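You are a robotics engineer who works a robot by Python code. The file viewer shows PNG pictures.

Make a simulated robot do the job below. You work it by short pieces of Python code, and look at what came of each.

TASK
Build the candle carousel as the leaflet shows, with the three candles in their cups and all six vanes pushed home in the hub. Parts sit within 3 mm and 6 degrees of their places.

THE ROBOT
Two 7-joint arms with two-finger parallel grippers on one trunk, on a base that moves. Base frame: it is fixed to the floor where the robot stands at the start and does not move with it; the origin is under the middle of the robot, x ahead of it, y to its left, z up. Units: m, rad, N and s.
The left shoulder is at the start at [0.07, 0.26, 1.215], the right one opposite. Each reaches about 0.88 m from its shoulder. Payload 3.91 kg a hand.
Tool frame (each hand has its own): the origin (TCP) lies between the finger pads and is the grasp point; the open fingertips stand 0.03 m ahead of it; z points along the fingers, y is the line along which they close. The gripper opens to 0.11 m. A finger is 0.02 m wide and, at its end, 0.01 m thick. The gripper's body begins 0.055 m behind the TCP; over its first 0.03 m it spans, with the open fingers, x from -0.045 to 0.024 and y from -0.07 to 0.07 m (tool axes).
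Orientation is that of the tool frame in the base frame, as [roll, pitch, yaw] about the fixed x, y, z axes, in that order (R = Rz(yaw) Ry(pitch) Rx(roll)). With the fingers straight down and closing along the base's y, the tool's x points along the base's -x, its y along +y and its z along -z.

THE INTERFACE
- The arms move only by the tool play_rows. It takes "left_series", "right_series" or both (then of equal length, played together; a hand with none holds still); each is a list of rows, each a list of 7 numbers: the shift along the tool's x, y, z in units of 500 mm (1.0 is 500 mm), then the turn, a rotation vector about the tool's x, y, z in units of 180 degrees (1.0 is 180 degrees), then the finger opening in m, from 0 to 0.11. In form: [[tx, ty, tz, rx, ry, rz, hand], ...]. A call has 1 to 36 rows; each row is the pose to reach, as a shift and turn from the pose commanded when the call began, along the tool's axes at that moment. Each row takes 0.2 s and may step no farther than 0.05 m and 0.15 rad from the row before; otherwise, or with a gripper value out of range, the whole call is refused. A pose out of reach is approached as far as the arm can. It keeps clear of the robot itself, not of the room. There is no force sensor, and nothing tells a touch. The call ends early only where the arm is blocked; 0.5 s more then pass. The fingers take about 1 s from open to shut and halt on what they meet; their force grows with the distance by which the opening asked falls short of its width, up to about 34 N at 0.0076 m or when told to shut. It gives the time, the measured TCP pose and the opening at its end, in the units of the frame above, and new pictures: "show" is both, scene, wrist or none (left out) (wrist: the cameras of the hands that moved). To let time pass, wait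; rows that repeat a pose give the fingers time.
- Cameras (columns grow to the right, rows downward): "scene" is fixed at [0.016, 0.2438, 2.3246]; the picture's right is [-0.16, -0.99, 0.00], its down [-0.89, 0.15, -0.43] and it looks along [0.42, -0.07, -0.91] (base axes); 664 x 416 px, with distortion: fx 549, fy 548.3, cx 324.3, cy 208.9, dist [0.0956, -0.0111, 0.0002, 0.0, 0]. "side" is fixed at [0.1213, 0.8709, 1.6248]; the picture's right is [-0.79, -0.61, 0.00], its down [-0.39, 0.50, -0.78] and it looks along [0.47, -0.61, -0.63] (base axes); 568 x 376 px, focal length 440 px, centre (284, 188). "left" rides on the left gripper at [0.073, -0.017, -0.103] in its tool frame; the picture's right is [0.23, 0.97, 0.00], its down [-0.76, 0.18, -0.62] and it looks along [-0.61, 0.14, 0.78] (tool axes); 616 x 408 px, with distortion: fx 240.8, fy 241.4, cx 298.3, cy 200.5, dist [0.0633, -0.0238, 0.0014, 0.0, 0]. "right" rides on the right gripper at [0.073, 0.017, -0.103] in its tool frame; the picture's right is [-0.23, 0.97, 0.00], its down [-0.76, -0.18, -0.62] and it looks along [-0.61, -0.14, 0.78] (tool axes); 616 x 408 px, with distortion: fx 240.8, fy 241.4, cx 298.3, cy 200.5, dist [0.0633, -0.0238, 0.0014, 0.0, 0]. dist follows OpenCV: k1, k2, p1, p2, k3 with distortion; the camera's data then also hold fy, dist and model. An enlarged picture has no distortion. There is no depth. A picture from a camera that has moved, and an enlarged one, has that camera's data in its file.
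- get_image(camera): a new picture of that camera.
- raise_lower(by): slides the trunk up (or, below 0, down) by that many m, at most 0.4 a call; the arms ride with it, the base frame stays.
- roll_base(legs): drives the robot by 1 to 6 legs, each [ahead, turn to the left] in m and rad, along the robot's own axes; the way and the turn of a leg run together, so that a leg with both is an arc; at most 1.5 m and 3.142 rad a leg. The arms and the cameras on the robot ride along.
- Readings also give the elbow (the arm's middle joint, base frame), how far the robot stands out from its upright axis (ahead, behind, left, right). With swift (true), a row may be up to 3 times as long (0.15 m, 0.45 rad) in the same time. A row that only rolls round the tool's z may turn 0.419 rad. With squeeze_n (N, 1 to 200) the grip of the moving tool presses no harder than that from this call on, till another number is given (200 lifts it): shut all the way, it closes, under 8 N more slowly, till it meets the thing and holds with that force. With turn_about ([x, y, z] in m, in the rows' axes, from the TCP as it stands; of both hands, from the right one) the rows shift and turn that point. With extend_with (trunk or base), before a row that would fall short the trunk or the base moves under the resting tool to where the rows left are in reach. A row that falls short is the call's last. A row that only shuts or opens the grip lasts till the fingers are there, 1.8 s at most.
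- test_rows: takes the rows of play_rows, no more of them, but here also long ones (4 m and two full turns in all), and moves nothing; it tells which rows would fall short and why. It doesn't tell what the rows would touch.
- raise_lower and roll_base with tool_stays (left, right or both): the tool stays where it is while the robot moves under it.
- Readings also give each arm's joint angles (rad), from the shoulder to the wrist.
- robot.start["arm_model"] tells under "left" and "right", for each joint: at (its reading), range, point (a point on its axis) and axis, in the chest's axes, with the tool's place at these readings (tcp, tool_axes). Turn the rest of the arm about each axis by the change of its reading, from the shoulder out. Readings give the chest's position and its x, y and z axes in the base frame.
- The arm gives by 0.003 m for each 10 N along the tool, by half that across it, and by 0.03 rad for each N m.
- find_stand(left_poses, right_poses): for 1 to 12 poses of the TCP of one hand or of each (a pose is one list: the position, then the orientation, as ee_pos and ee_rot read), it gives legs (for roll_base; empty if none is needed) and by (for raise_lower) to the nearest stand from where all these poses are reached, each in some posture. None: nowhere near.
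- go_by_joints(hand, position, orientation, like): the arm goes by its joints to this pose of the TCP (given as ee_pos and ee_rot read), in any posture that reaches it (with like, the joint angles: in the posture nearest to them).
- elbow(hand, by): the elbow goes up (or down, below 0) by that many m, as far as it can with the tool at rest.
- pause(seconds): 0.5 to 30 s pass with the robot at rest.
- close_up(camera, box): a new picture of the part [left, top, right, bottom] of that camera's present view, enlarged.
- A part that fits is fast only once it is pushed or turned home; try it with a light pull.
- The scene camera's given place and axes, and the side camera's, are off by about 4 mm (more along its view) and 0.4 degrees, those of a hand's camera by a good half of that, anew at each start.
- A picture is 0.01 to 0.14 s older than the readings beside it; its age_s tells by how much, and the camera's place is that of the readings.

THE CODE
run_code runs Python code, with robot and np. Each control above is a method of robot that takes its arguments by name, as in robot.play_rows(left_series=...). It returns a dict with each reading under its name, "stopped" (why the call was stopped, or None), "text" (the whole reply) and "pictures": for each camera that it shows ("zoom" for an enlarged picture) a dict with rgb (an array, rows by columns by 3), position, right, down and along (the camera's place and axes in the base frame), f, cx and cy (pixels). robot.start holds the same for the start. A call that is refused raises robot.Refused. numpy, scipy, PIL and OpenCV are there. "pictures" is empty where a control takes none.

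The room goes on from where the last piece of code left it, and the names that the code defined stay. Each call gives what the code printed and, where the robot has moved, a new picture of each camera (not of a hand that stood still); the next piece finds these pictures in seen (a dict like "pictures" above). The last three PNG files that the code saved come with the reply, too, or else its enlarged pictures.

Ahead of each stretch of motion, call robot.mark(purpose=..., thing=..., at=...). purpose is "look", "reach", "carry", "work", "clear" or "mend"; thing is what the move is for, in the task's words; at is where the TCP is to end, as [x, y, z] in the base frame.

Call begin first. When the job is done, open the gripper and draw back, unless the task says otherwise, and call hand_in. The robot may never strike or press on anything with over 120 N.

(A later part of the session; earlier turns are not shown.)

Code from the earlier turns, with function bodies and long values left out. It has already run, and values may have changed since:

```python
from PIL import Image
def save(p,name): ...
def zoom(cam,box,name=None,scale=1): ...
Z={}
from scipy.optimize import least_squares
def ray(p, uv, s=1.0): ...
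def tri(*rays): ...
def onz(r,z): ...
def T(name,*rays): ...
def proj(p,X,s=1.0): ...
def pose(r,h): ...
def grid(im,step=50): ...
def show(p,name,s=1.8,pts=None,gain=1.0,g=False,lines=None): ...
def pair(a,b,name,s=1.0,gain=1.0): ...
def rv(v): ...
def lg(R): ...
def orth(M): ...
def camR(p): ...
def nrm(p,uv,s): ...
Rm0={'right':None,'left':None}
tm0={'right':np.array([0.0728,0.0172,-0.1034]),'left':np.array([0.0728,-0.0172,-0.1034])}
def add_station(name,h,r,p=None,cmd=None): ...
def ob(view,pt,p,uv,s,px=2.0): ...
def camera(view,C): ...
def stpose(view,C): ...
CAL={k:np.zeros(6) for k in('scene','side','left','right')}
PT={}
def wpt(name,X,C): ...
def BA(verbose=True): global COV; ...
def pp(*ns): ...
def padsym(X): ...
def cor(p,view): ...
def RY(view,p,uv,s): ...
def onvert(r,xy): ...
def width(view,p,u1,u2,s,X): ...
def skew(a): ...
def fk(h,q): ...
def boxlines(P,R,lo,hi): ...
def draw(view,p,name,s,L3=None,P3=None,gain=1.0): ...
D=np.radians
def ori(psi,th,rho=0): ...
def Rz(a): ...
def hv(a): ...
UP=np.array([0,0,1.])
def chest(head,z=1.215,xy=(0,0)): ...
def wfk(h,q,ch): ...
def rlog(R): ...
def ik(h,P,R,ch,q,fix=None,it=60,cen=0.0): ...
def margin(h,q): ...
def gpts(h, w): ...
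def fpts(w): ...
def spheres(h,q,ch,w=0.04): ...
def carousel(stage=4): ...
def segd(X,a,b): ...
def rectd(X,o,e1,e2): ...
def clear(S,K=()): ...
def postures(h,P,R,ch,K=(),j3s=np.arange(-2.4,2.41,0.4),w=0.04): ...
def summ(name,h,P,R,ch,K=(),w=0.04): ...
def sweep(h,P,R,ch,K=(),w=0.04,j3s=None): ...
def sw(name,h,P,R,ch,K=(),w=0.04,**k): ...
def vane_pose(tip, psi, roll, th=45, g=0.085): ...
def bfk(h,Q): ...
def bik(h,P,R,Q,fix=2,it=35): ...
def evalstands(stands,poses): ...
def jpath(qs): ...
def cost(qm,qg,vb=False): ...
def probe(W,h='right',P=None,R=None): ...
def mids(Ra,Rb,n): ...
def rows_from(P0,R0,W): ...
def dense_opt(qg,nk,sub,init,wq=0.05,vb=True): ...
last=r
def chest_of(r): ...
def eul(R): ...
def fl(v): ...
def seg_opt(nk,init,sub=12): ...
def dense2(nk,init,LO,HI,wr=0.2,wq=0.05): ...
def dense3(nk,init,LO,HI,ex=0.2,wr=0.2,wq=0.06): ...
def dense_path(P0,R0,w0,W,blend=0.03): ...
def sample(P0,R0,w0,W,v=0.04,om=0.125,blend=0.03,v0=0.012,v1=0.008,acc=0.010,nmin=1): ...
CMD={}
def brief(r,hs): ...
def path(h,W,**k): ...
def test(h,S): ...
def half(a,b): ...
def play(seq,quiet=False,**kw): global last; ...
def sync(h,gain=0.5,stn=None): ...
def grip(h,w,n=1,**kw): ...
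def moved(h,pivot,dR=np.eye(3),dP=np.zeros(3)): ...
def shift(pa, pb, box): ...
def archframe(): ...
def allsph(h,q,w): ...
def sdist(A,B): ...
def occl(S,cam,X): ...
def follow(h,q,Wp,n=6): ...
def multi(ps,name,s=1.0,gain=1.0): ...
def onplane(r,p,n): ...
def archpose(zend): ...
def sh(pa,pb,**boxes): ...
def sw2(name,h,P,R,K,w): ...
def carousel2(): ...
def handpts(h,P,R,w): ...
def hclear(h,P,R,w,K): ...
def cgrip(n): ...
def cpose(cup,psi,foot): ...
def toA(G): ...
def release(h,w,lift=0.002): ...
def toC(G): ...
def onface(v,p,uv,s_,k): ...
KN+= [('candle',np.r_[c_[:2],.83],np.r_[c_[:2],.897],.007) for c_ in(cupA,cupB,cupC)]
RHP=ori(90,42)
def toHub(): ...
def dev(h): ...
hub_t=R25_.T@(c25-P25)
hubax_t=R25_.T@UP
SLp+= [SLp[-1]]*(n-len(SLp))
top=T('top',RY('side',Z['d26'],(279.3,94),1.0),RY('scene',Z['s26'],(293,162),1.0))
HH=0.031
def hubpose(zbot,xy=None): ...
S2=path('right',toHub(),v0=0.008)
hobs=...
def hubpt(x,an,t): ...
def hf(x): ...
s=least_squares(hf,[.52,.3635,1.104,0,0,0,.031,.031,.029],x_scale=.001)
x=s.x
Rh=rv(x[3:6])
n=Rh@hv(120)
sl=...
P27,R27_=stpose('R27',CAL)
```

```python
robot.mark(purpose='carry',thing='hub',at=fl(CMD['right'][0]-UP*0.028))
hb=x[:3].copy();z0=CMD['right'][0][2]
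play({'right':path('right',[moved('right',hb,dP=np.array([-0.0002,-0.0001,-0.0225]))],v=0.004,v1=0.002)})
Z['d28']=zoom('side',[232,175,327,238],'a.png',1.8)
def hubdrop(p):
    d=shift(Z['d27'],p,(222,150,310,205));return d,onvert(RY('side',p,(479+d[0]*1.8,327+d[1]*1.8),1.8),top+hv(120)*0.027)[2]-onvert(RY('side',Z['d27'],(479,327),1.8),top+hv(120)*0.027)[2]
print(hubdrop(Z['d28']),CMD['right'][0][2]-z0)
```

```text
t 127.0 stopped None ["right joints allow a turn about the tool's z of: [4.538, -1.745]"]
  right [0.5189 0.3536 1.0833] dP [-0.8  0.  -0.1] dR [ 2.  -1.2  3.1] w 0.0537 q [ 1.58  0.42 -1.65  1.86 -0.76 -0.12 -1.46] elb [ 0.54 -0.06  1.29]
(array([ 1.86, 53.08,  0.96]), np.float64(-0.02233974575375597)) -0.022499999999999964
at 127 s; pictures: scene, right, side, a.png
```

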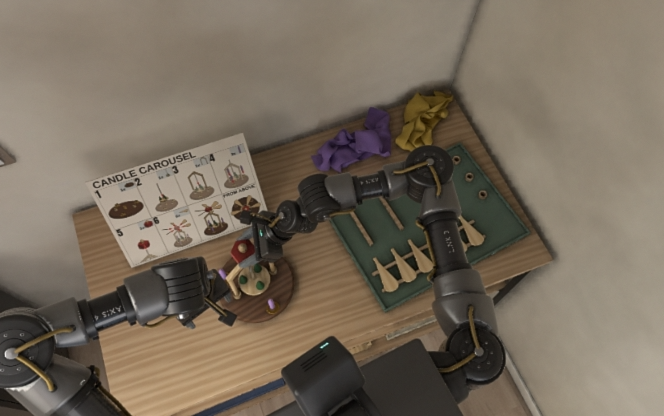

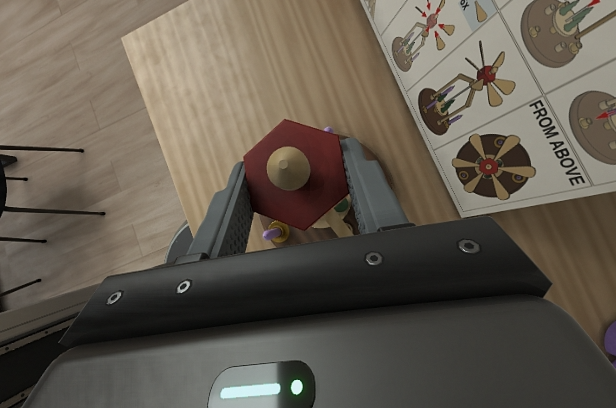

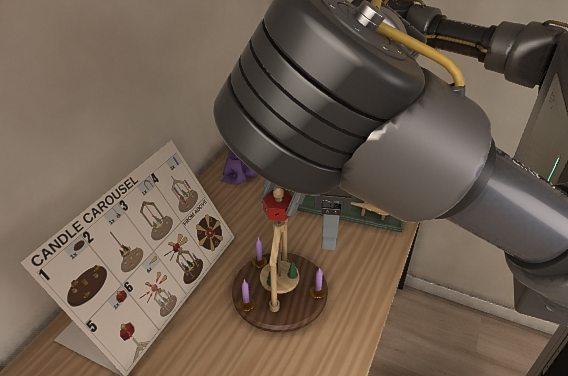

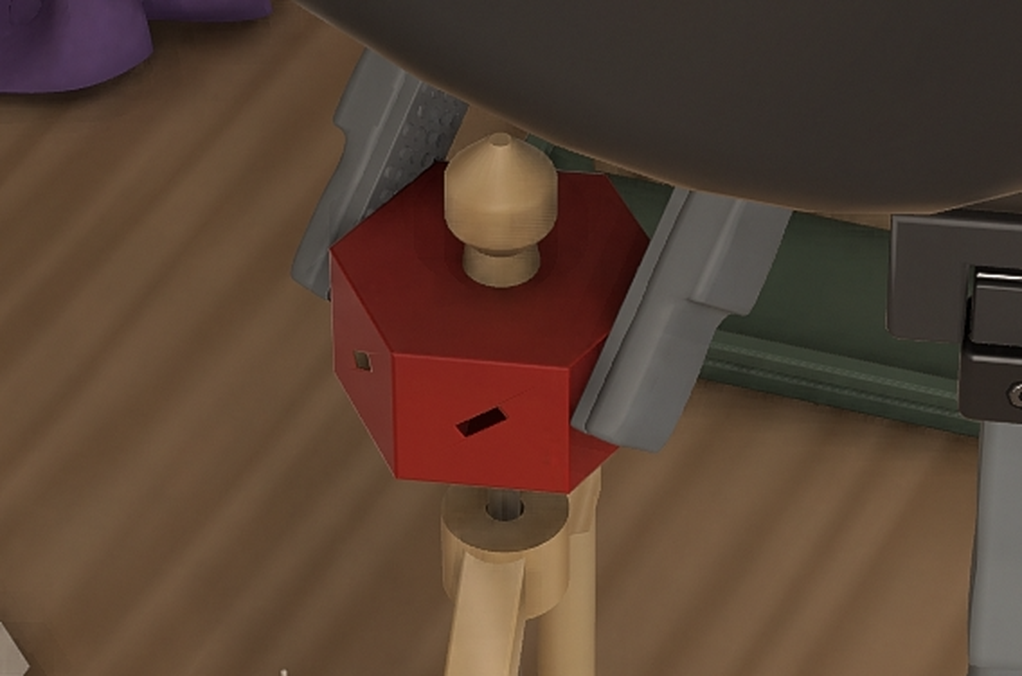

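```python
robot.mark(purpose='work',thing='hub',at=fl(CMD['right'][0]-UP*0.008))
for i in range(3):
    play({'right':path('right',[moved('right',hb,dP=-UP*0.005)],v=0.003)})
    Z['d29']=zoom('side',[232,175,327,238],'a.png',1.8)
    d,dz=hubdrop(Z['d29']);cz=CMD['right'][0][2]-z0;print(d,dz,cz)
    if dz-cz>0.0012: break
```

```text
t 127.6 stopped None ["right joints allow a turn about the tool's z of: [4.538, -1.745]"]
  right [0.5194 0.3529 1.0786] dP [-0.3 -0.7  0.2] dR [ 4.  -0.4  2.8] w 0.0537 q [ 1.57  0.42 -1.66  1.86 -0.76 -0.13 -1.47] elb [ 0.54 -0.06  1.3 ]
[ 3.77 68.06  0.96] -0.02879445442132833 -0.027499999999999858
t 128.2 stopped None ["right joints allow a turn about the tool's z of: [4.712, -1.745]"]
  right [0.5178 0.3535 1.0787] dP [-1.9 -0.1  5.3] dR [ 9.  -4.1  0.4] w 0.0537 q [ 1.56  0.42 -1.66  1.86 -0.75 -0.13 -1.47] elb [ 0.54 -0.06  1.29]
[ 4.59 68.61  0.94] -0.02903803217859835 -0.03249999999999975
at 128 s; pictures: scene, right, side, a.png
```

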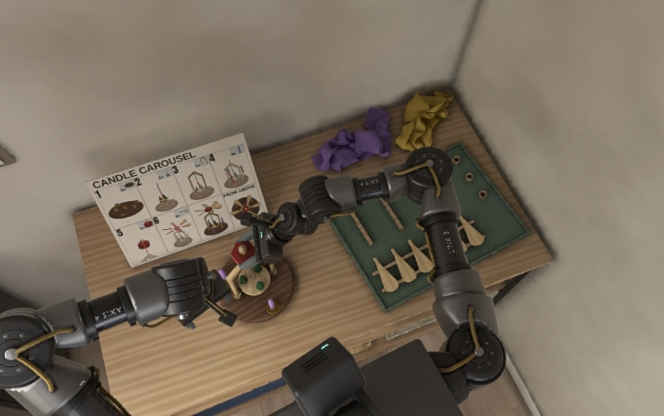

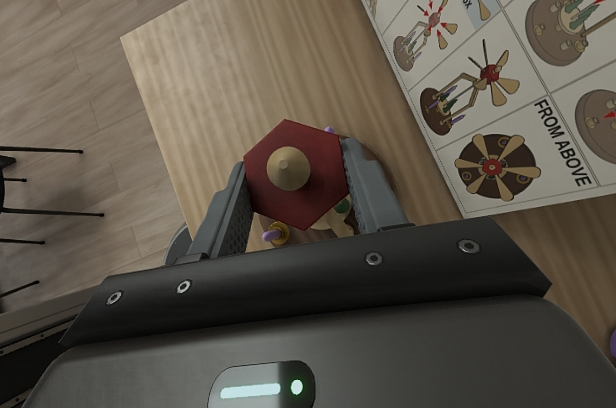

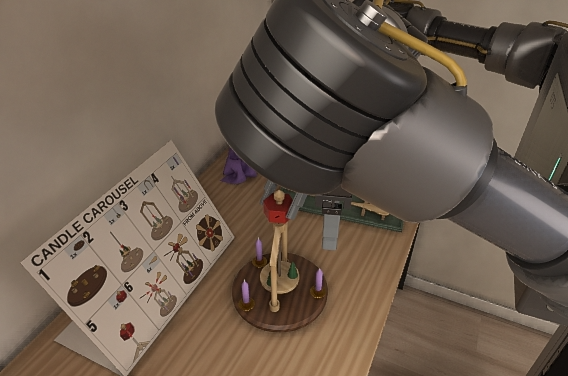

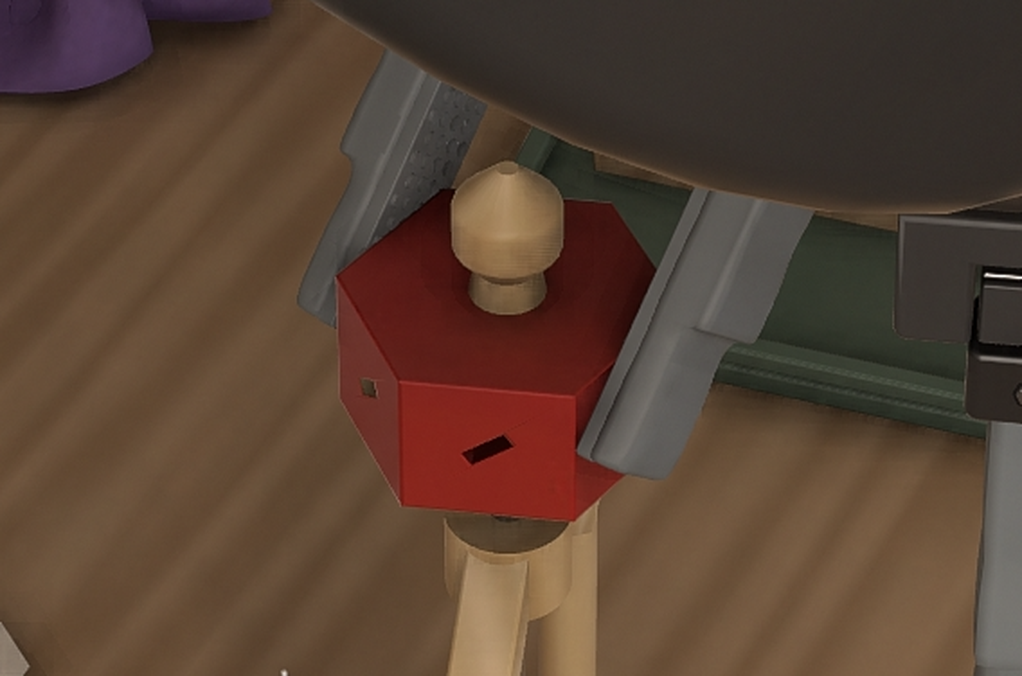

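```python
Z['e0']=zoom('side',[232,245,327,308])
robot.mark(purpose='work',thing='hub',at=fl(CMD['right'][0]+UP*0.007))
play({'right':path('right',[moved('right',hb,dP=UP*0.007)],v=0.003)})
Z['e1']=zoom('side',[232,245,327,308]);Z['d30']=zoom('side',[232,175,327,238])
print(hubdrop(Z['d30']),CMD['right'][0][2]-z0);sh(Z['e0'],Z['e1'],tree=(325,90,400,210),cup=(470,290,560,335),disc=(300,225,380,290))
multi([Z['e0'],Z['e1']],'a.png')
```

```text
t 129.0 stopped None ["right joints allow a turn about the tool's z of: [4.538, -1.745]"]
  right [0.519  0.3541 1.0803] dP [-0.7  0.5 -0.1] dR [-1.  -0.4  4.8] w 0.0537 q [ 1.59  0.41 -1.68  1.86 -0.75 -0.12 -1.46] elb [ 0.54 -0.06  1.3 ]
(array([ 3.61, 65.66,  0.95]), np.float64(-0.02775720852563346)) -0.025499999999999856
{'tree': [-0.03, -0.12, 0.99], 'cup': [0.0, -0.0, 1.0], 'disc': [-0.45, -0.2, 0.99]}
at 129 s; pictures: scene, side, a.png
```

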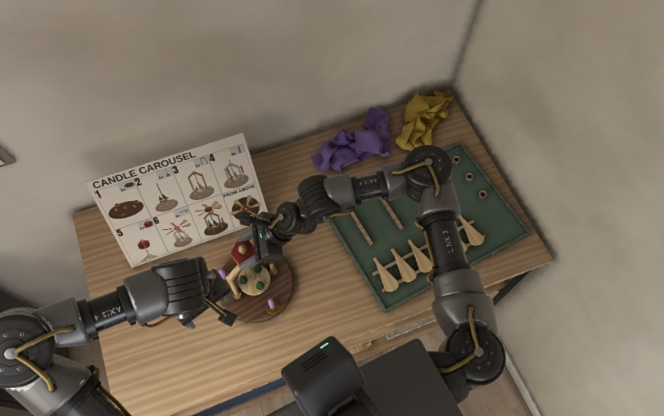

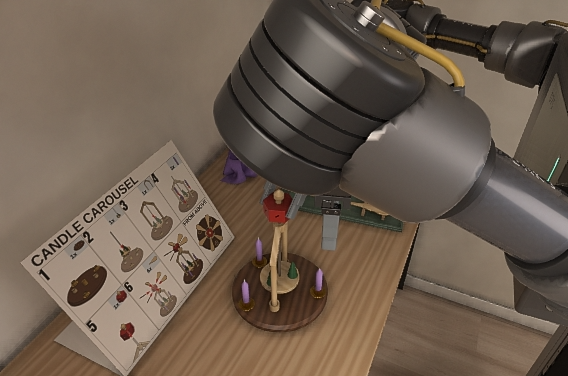

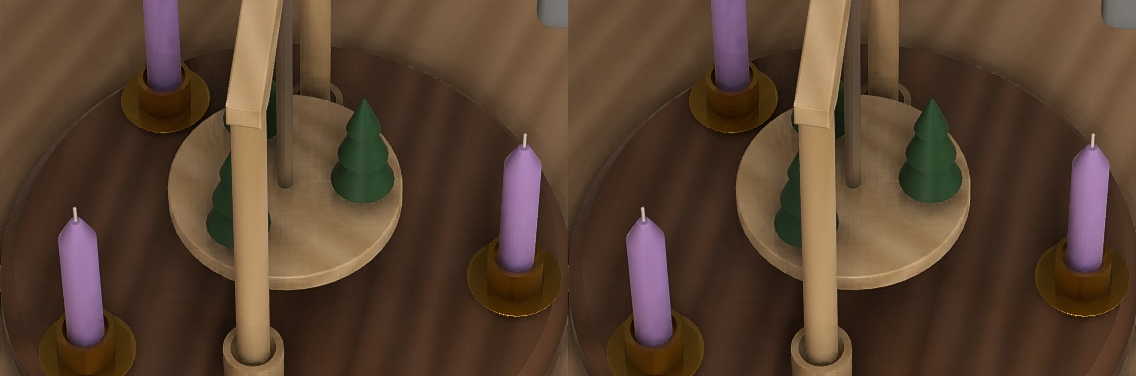

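```python
p=zoom('right',[425,50,527,145])
im=Image.fromarray(p['rgb']).resize((int(616*2),int(411*2)),Image.LANCZOS)
im=Image.fromarray(np.clip(np.array(im)*1.5,0,255).astype(np.uint8));im.save('a.png')
p=zoom('scene',[190,195,245,245]);show(p,'b.png',1.8,gain=1.2)
```

```text
at 129 s; pictures: a.png, b.png
```

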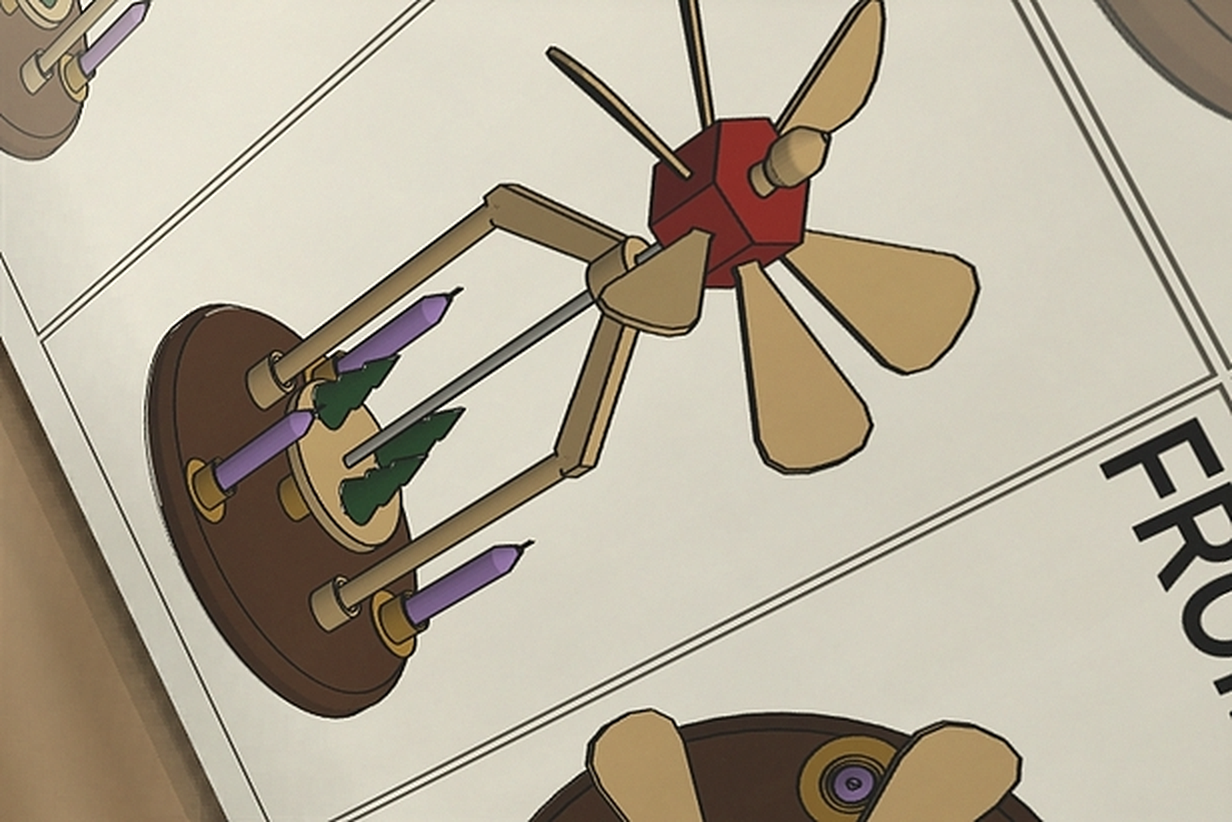

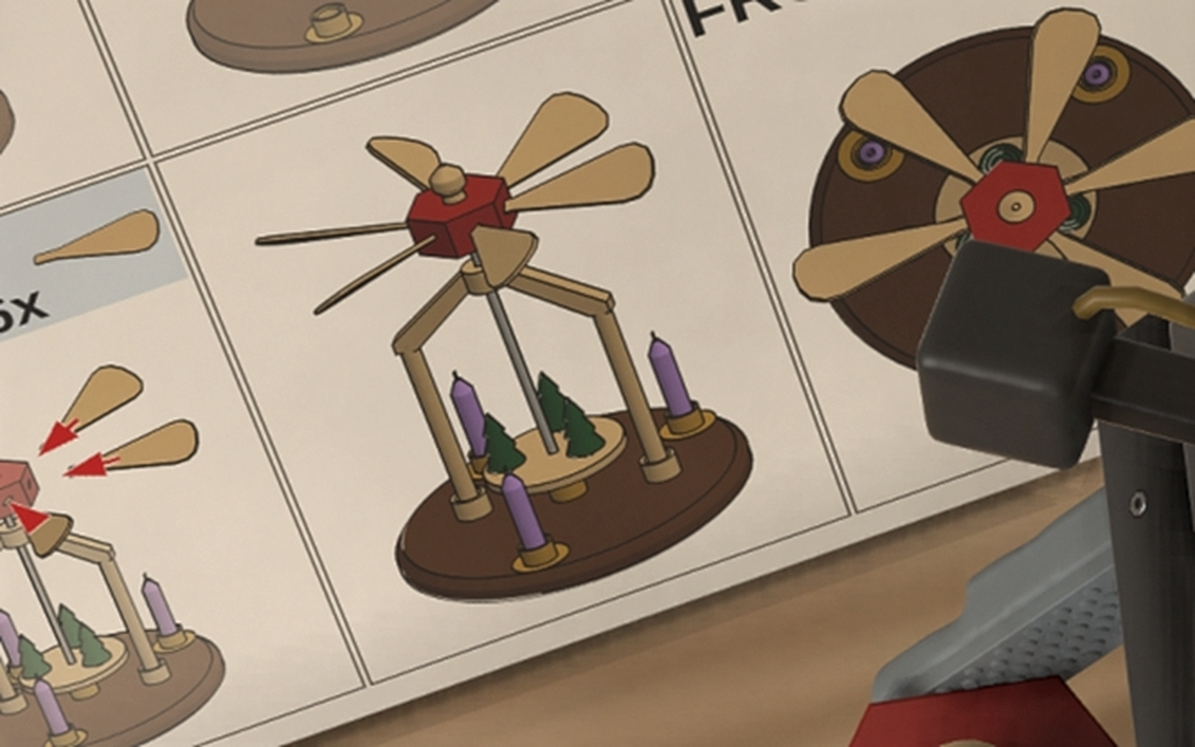

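```python
robot.mark(purpose='work',thing='hub',at=fl(CMD['right'][0]-UP*0.003))
play({'right':path('right',[moved('right',hb,dP=np.array([0.0005,0,-0.003]))],v=0.003)})
robot.mark(purpose='clear',thing='hub',at=fl(CMD['right'][0]))
grip('right',0.076)
Z['d31']=zoom('side',[232,175,327,238]);Z['s31']=zoom('scene',[195,215,306,285]);multi([Z['d31'],Z['s31']],'a.png',1.0,1.2)
# vane model (s from the tab's tip, half width), top face 1.5 mm over the mid-plane
VO=np.array([(0,3.5),(2,4.5),(20,4.5),(90,20.5),(100,20.5),(107,15),(110,5.4)])/1000
pp(*['V%d'%i for i in range(1,7)])
vv=np.array([PT['V%d'%i] for i in range(1,7)]);d=vv[-1]-vv[0];VH=np.degrees(np.arctan2(d[1],d[0]))-90;print(VH,np.linalg.norm(np.diff(vv,axis=0),axis=1))
for i,(tip_,e1,e2) in enumerate([((191,624),(33,398),(157,391)),((339,590),(192,357),(319,345)),((490,554),(360,316),(490,299)),((650,515),(534,269),(668,251)),((815,476),(718,226),(854,198))]):
    t_,a_,b_=[onz(RY('R1',Z['R1v'],q,1.8),0.8226) for q in(tip_,e1,e2)];d=t_-(a_+b_)/2
    print(i+1,t_,round(np.degrees(np.arctan2(d[1],d[0])),2),np.linalg.norm(d).round(4),np.linalg.norm(a_-b_).round(4))
```

```text
t 129.6 stopped None ["right joints allow a turn about the tool's z of: [4.538, -1.745]"]
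  right [0.52   0.3537 1.0793] dP [-0.2  0.1  1.9] dR [-0.  -1.2  3.1] w 0.0537 q [ 1.58  0.41 -1.68  1.86 -0.74 -0.13 -1.46] elb [ 0.54 -0.06  1.3 ]
t 130.4 stopped None ["right joints allow a turn about the tool's z of: [4.538, -1.745]"]
  right [0.5194 0.3537 1.0774] dP [-0.8  0.1 -0. ] dR [-0.  -2.7  1.8] w 0.0757 q [ 1.58  0.41 -1.68  1.86 -0.74 -0.13 -1.46] elb [ 0.54 -0.06  1.3 ]
V1 [ 0.6346 -0.2586  0.8229] [0.7 0.6 0.6]
V2 [ 0.616  -0.2034  0.8229] [0.6 0.6 0.6]
V3 [ 0.5969 -0.149   0.8229] [0.6 0.5 0.6]
V4 [ 0.5776 -0.094   0.8229] [0.4 0.4 0.6]
V5 [ 0.5583 -0.0393  0.8229] [0.4 0.4 0.6]
V6 [0.5386 0.0165 0.8228] [0.5 0.5 0.6]
19.231177093599328 [0.0583 0.0576 0.0583 0.058  0.0592]
1 [ 0.6351 -0.2586  0.8226] 17.91 0.0958 0.0421
2 [ 0.6165 -0.2035  0.8226] 18.61 0.0964 0.0423
3 [ 0.5976 -0.1492  0.8226] 18.52 0.0956 0.0423
4 [ 0.578  -0.0939  0.8226] 19.15 0.0952 0.0423
5 [ 0.559  -0.039   0.8226] 19.28 0.0947 0.0415
at 131 s; pictures: scene, right, side, a.png
```

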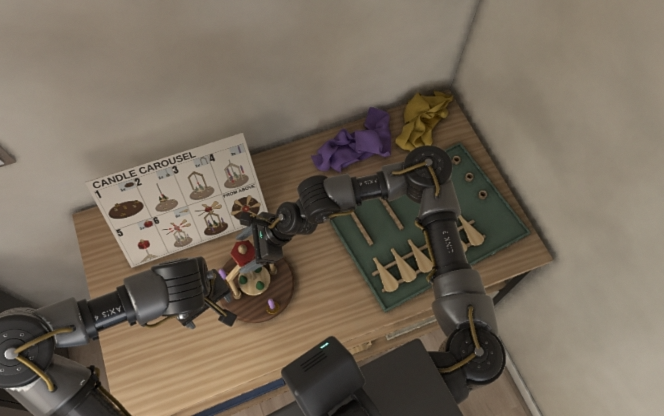

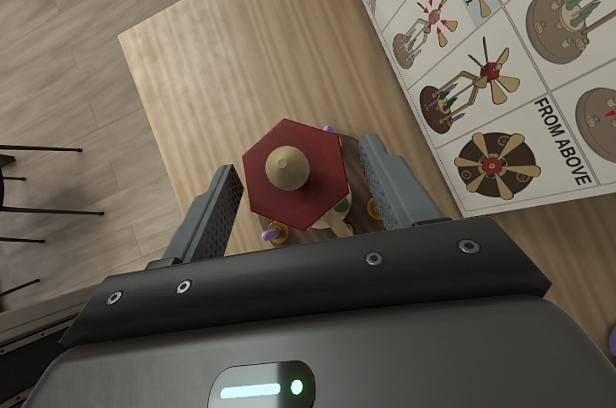

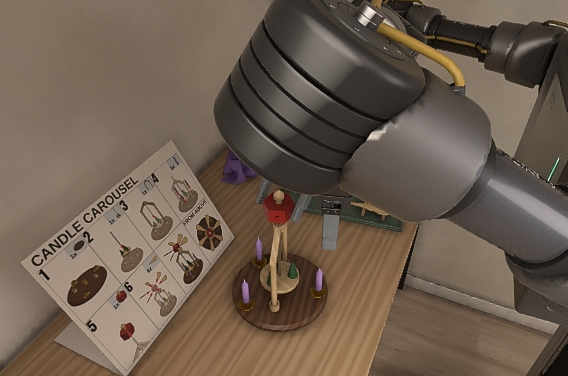

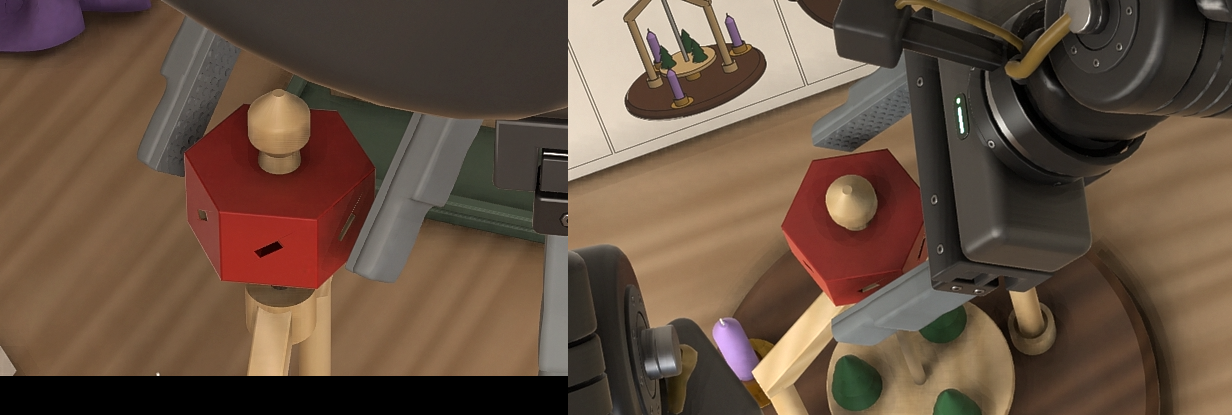

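```python
hc=T('knob',RY('side',Z['d31'],(279,93),1.0),RY('scene',Z['s31'],(847-568,189),1.0));ZT=hc[2]-0.0285;print(ZT)
VZ=0.8213;SE=0.0905;TH=45
def vgrip(tip,hd):
    R=ori(hd,TH);return np.r_[tip[:2],VZ]-hv(hd)*SE-R@np.array([-0.01,0,0.017]),R
GV,RV=vgrip(PT['V6'],VH);preV=GV+UP*0.022-hv(VH)*0.006
P,R,_=CMD['right']
S=path('right',[(P-hv(90)*0.065+UP*0.012,R,0.076,0.03),((0.51,0.13,1.02),ori(55,43),0.076,0.08),(preV+UP*0.04-hv(VH)*0.01,RV,0.076,0.03),(preV,RV,0.076)],v0=0.008)
S=[(p,r_,0.076 if i<8 else 0.049) for i,(p,r_,_) in enumerate(S)]
KHub=[('hub',np.r_[hc[:2],ZT]+hv(30+60*k)*.031-UP*dz,np.r_[hc[:2],ZT]+hv(90+60*k)*.031-UP*dz,0) for k in range(6) for dz in(0,.015,.03)]+[('knob',np.r_[hc[:2],ZT],np.r_[hc[:2],ZT+.019],.0105)]
print(len(S),[hclear('right',p,r_,w_,KN+KHub)[0] for p,r_,w_ in S[:9]])
HL=np.r_[hc[:2],ZT+0.021];RL=ori(210,0)
SLp=path('left',[(HL+UP*0.065-hv(-25)*0.06,RL,0.08,0.03),(HL+UP*0.055,RL,0.08,0.015),(HL+UP*0.022,RL,0.08)],v=0.022)
SLp=[tuple(CMD['left'])]*6+SLp;print(len(SLp),[hclear('left',p,r_,w_,KN+KHub)[0] for p,r_,w_ in SLp[6:]])
n=max(len(S),len(SLp));S+=[S[-1]]*(n-len(S));SLp+=[SLp[-1]]*(n-len(SLp))
r=robot.test_rows(right_series=rows_from(*CMD['right'][:2],S+[(GV,RV,.049)]),left_series=rows_from(*CMD['left'][:2],SLp+[(HL,RL,.08)]));print(r['text'])
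r=robot.test_rows(left_series=rows_from(*CMD['left'][:2],[(HL+UP*0.15-hv(-25)*0.12,RL,.08)]));print(r['text'])
```

```text
knob [0.519  0.3641 1.103 ] [0.1 0.1]
1.0744787318412292
17 [0.01, 0.011, 0.0262, 0.0537, 0.0769, 0.1022, 0.1186, 0.1373, 0.1647]
18 [0.1252, 0.1097, 0.0908, 0.0724, 0.0554, 0.0411, 0.0315, 0.0287, 0.0349, 0.0324, 0.0263, 0.0207]
every row is in reach
every row is in reach
at 131 s; pictures: scene, side
```

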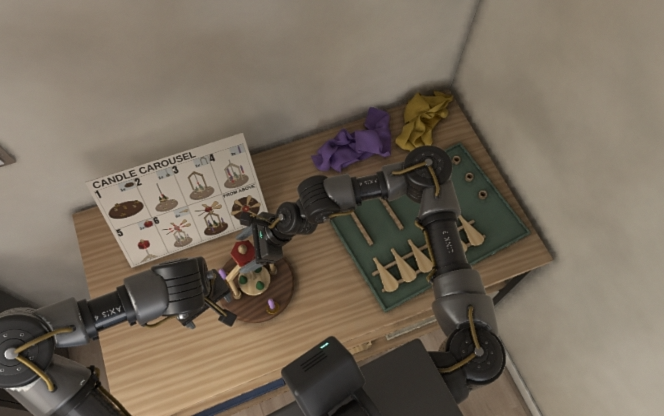

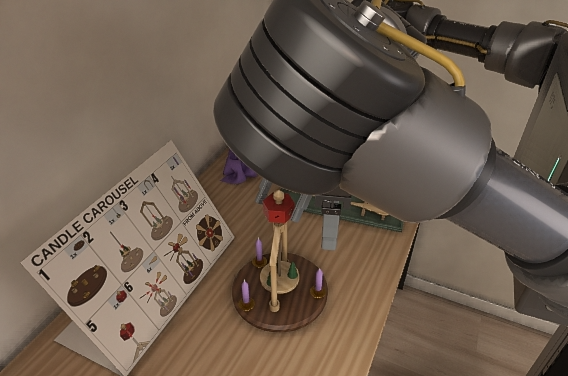

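```python
robot.mark(purpose='reach',thing='first vane, and the hub to steady it',at=fl(GV))
play({'right':S,'left':SLp})
def station(name,h):
    p=robot.get_image(camera=h)['pictures'][h];add_station(name,h,last,p);return p
station('R32','right');station('L32','left')
Z['R32']=zoom('right',[190,25,400,205],'a.png',1.8);Z['L32']=zoom('left',[235,120,375,225],'b.png',1.8)
Z['d32']=zoom('side',[232,175,327,238]);show(Z['d32'],'c.png',1.0)
```

```text
t 134.7 stopped None ["left joints allow a turn about the tool's z of: [0.349, -5.934]", "right joints allow a turn about the tool's z of: [5.585, -0.349]"]
  right [ 0.4441 -0.0162  0.8631] dP [1.3 0.7 0.7] dR [-2.2 -1.4  1.8] w 0.0486 q [-0.02  1.01 -1.18  2.3   0.85 -0.94 -2.58] elb [ 0.25 -0.33  1.07]
  left [0.5192 0.3631 1.1189] dP [ 0.2 -1.   1.4] dR [-1.5  3.8 -2. ] w 0.08 q [ 2.03 -0.01 -2.04  1.52 -1.11  0.48 -2.95] elb [0.35 0.53 1.45]
at 135 s; pictures: scene, right, left, side, a.png, b.png, c.png
```

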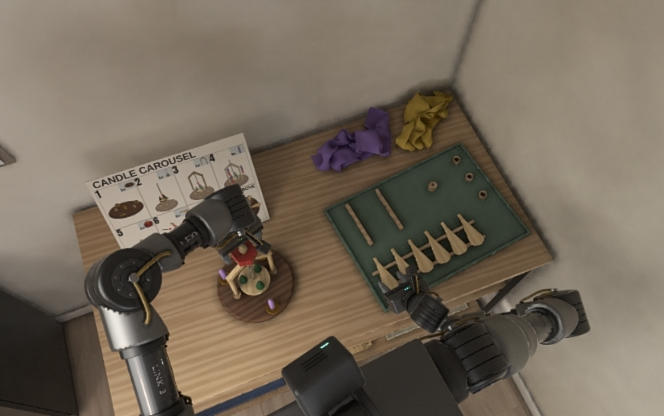

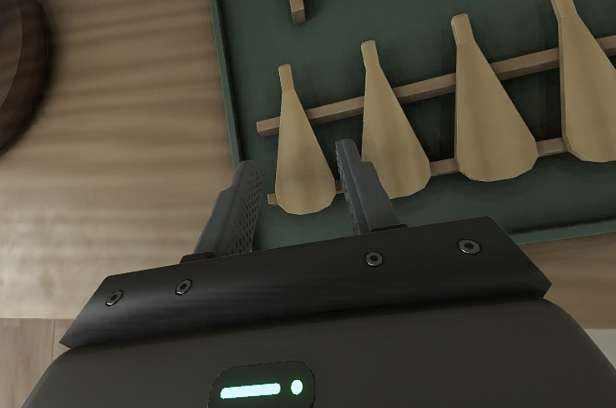

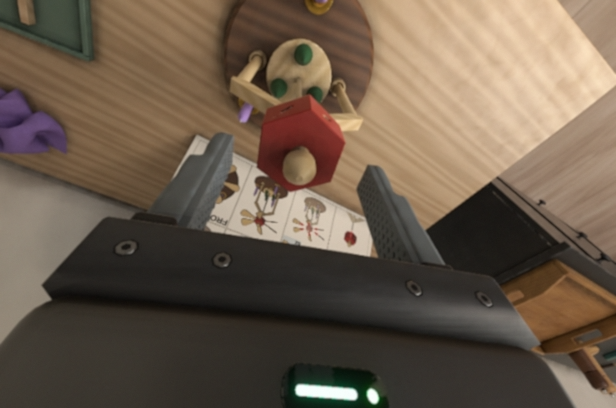

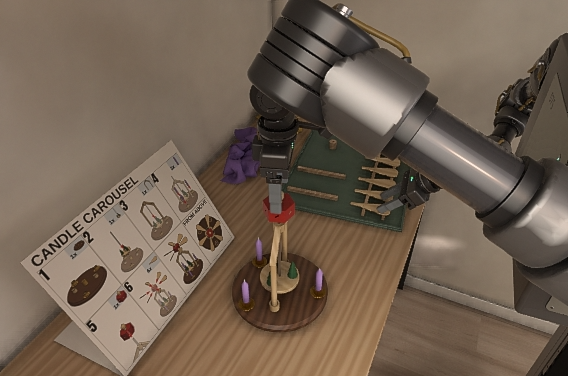

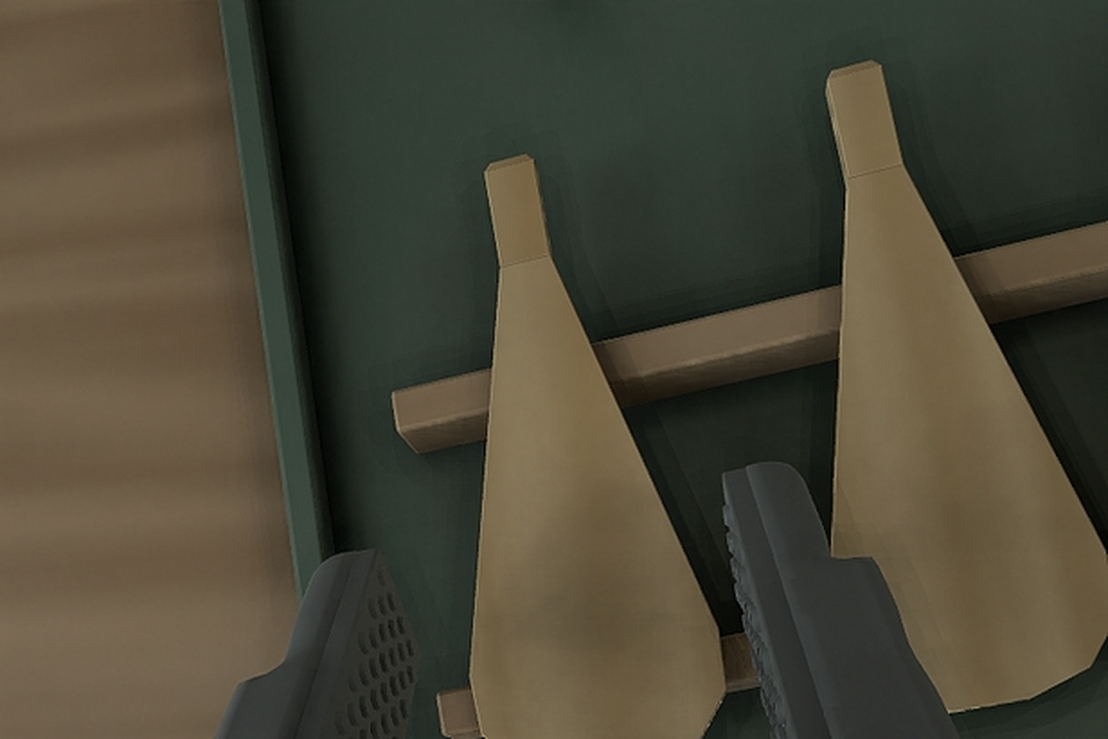

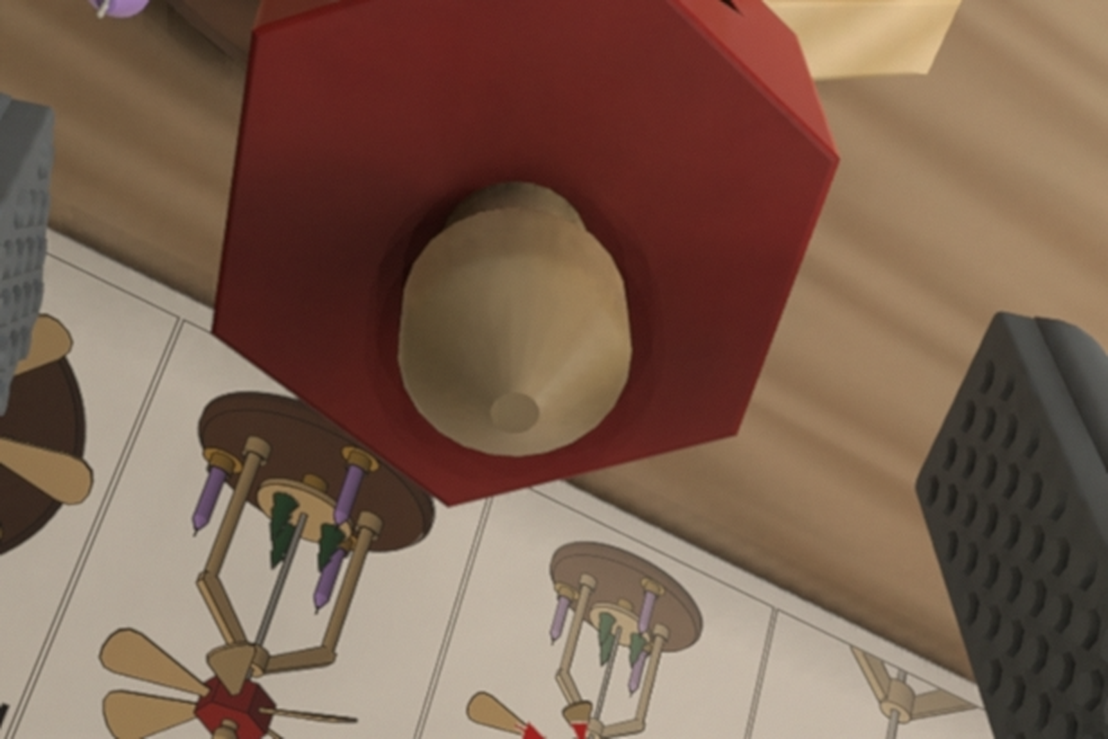

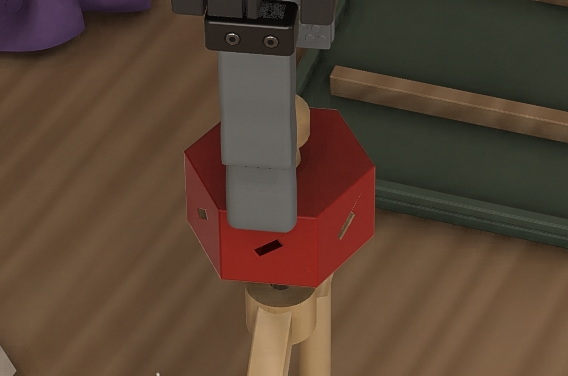

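```python
def toolcam(h,p):
    c=CAL[h];q=dict(p);R=Rm0[h]@rv(c[3:]);q.update(position=tm0[h]+Rm0[h]@c[:3],right=R[:,0],down=R[:,1],along=R[:,2]);return q
def pnp(q,model,uv,s_,x0,R0,prior=None):
    def f(x):
        r=(proj(q,x[:3]+np.array(model)@(rv(x[3:])@R0).T,s_)-np.array(uv)).ravel()/1.5
        return np.r_[r,x[3:]/(prior if prior is not None else 1)]
    s=least_squares(f,np.r_[x0,0,0,0],x_scale=.001);return s.x[:3],rv(s.x[3:])@R0,s.fun[:-3]*1.5
PL,RL_=stpose('L32',CAL)
mod=[.031*hv(a_) for a_ in(270,330,30,90,150)]+[UP*0.0285]
X,Rh,res=pnp(cor(Z['L32'],'L32'),mod,[(254,31),(213,333),(448,506),(737,435),(839,158),(515,412)],1.8,np.r_[hc[:2],ZT],np.eye(3),np.array([.01,.01,.1]))
print('hub top',X,lg(Rh),res.round(1),'tool',RL_.T@(X-PL),'vs side/scene',hc[:2],ZT,'PL',PL,CMD['left'][0])
ob('R32','V6',Z['R32'],(509,160),1.8,3);ob('R32','V5',Z['R32'],(854,66),1.8,3)
s=BA(False)
q=cor(Z['R32'],'R32');zv=PT['V6'][2]+0.0002;print(zv,PT['V6'],PT['Rpada'])
for nm,pts in(('V6',[(486,174),(534,163),(499,267),(550,255),(469,678),(719,627)]),('V5',[(830,81),(882,67),(848,178),(902,164)])):
    X_=np.array([onz(ray(q,u,1.8),zv) for u in pts]);a=hv(VH);b=np.cross(UP,a);print(nm,(np.c_[(PT[nm]-X_)@a,(X_-PT[nm])@b]*1000).round(1).tolist())
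X_=np.array([onz(ray(q,u,1.8),zv-0.003) for u in[(440,691),(466,687),(724,635),(745,631),(727,681)]]);print('rail',((PT['V6']-X_)@a*1000).round(1))
PR,RR=stpose('R32',CAL);print(PR-CMD['right'][0],lg(RR@CMD['right'][1].T))
```

```text
hub top [0.5212 0.3648 1.0749] [ 0.0073 -0.0022  0.005 ] [ 0.2 -0.5 -0.4 -0.2  1.   0.6 -0.6 -0.7 -0.3  0.2  0.1  0.6] tool [-0.0023  0.0001  0.0438] vs side/scene [0.519  0.3641] 1.0744787318412292 PL [0.5193 0.3635 1.1187] [0.519  0.3641 1.1175]
0.8230003536574539 [0.5385 0.0165 0.8228] [ 0.01   -0.0552  0.0281]
V6 [[1.8, 4.5], [2.1, -4.1], [19.4, 4.9], [19.5, -4.2], [89.7, 21.2], [89.2, -21.0]]
V5 [[1.6, 4.0], [1.5, -4.6], [19.3, 4.4], [19.2, -4.4]]
rail [90.4 90.6 90.  90.  97.6]
[0.001  0.0006 0.0001] [-0.0029 -0.0013  0.0033]
at 135 s; pictures: none, as the robot has not moved
```

```python
VO=np.array([(0,3.5),(1.8,4.5),(19.5,4.5),(89.5,21.0),(99.6,21.0),(106.5,15.3),(109.6,5.5)])/1000
HL=CMD['left'][0]+hv(30)*0.0018-UP*0.0218
GV,RV=vgrip(PT['V6'],VH);GV=GV-hv(VH)*0.0003
robot.mark(purpose='reach',thing='first vane, and the hub to steady it',at=fl(GV))
play({'right':path('right',[(GV,RV,0.049)],v=0.008),'left':path('left',[(HL,RL,0.08)],v=0.008)})
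if dev('right')<0.003 and dev('left')<0.003:
    play({h:[(CMD[h][0],CMD[h][1],0.0)] for h in('left','right')})
station('R33','right');station('L33','left')
Z['R33']=zoom('right',[190,50,400,230],'a.png',1.8);Z['L33']=zoom('left',[235,110,385,230],'b.png',1.8)
Z['d33']=zoom('side',[232,175,327,238]);show(Z['d33'],'c.png',1.0)
```

```text
t 136.0 stopped None ["left joints allow a turn about the tool's z of: [0.349, -6.109]", "right joints allow a turn about the tool's z of: [5.411, -0.524]"]
  right [ 0.4481 -0.0162  0.8414] dP [-0.  -1.2  1. ] dR [-0.9 -0.9  3.2] w 0.0486 q [-0.    1.   -1.2   2.22  0.78 -0.9  -2.5 ] elb [ 0.26 -0.33  1.07]
  left [0.5209 0.3638 1.0956] dP [ 0.3 -1.2 -0.1] dR [-2.4  0.9 -2. ] w 0.08 q [ 1.99 -0.01 -2.06  1.52 -1.09  0.44 -2.95] elb [0.35 0.53 1.44]
t 137.1 stopped None ["left joints allow a turn about the tool's z of: [0.349, -6.109]", "right joints allow a turn about the tool's z of: [5.411, -0.524]"]
  left [0.521  0.3635 1.0951] dP [ 0.4 -1.5 -0.6] dR [-0.5  2.  -2. ] w 0.0532 q [ 1.99 -0.01 -2.06  1.52 -1.09  0.44 -2.95] elb [0.35 0.53 1.44]
  right [ 0.4484 -0.0165  0.8412] dP [ 0.3 -1.5  0.8] dR [ 0.8 -5.7  1.2] w 0.0406 q [-0.    1.   -1.2   2.22  0.78 -0.9  -2.5 ] elb [ 0.25 -0.33  1.07]
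at 137 s; pictures: scene, right, left, side, a.png, b.png, c.png
```

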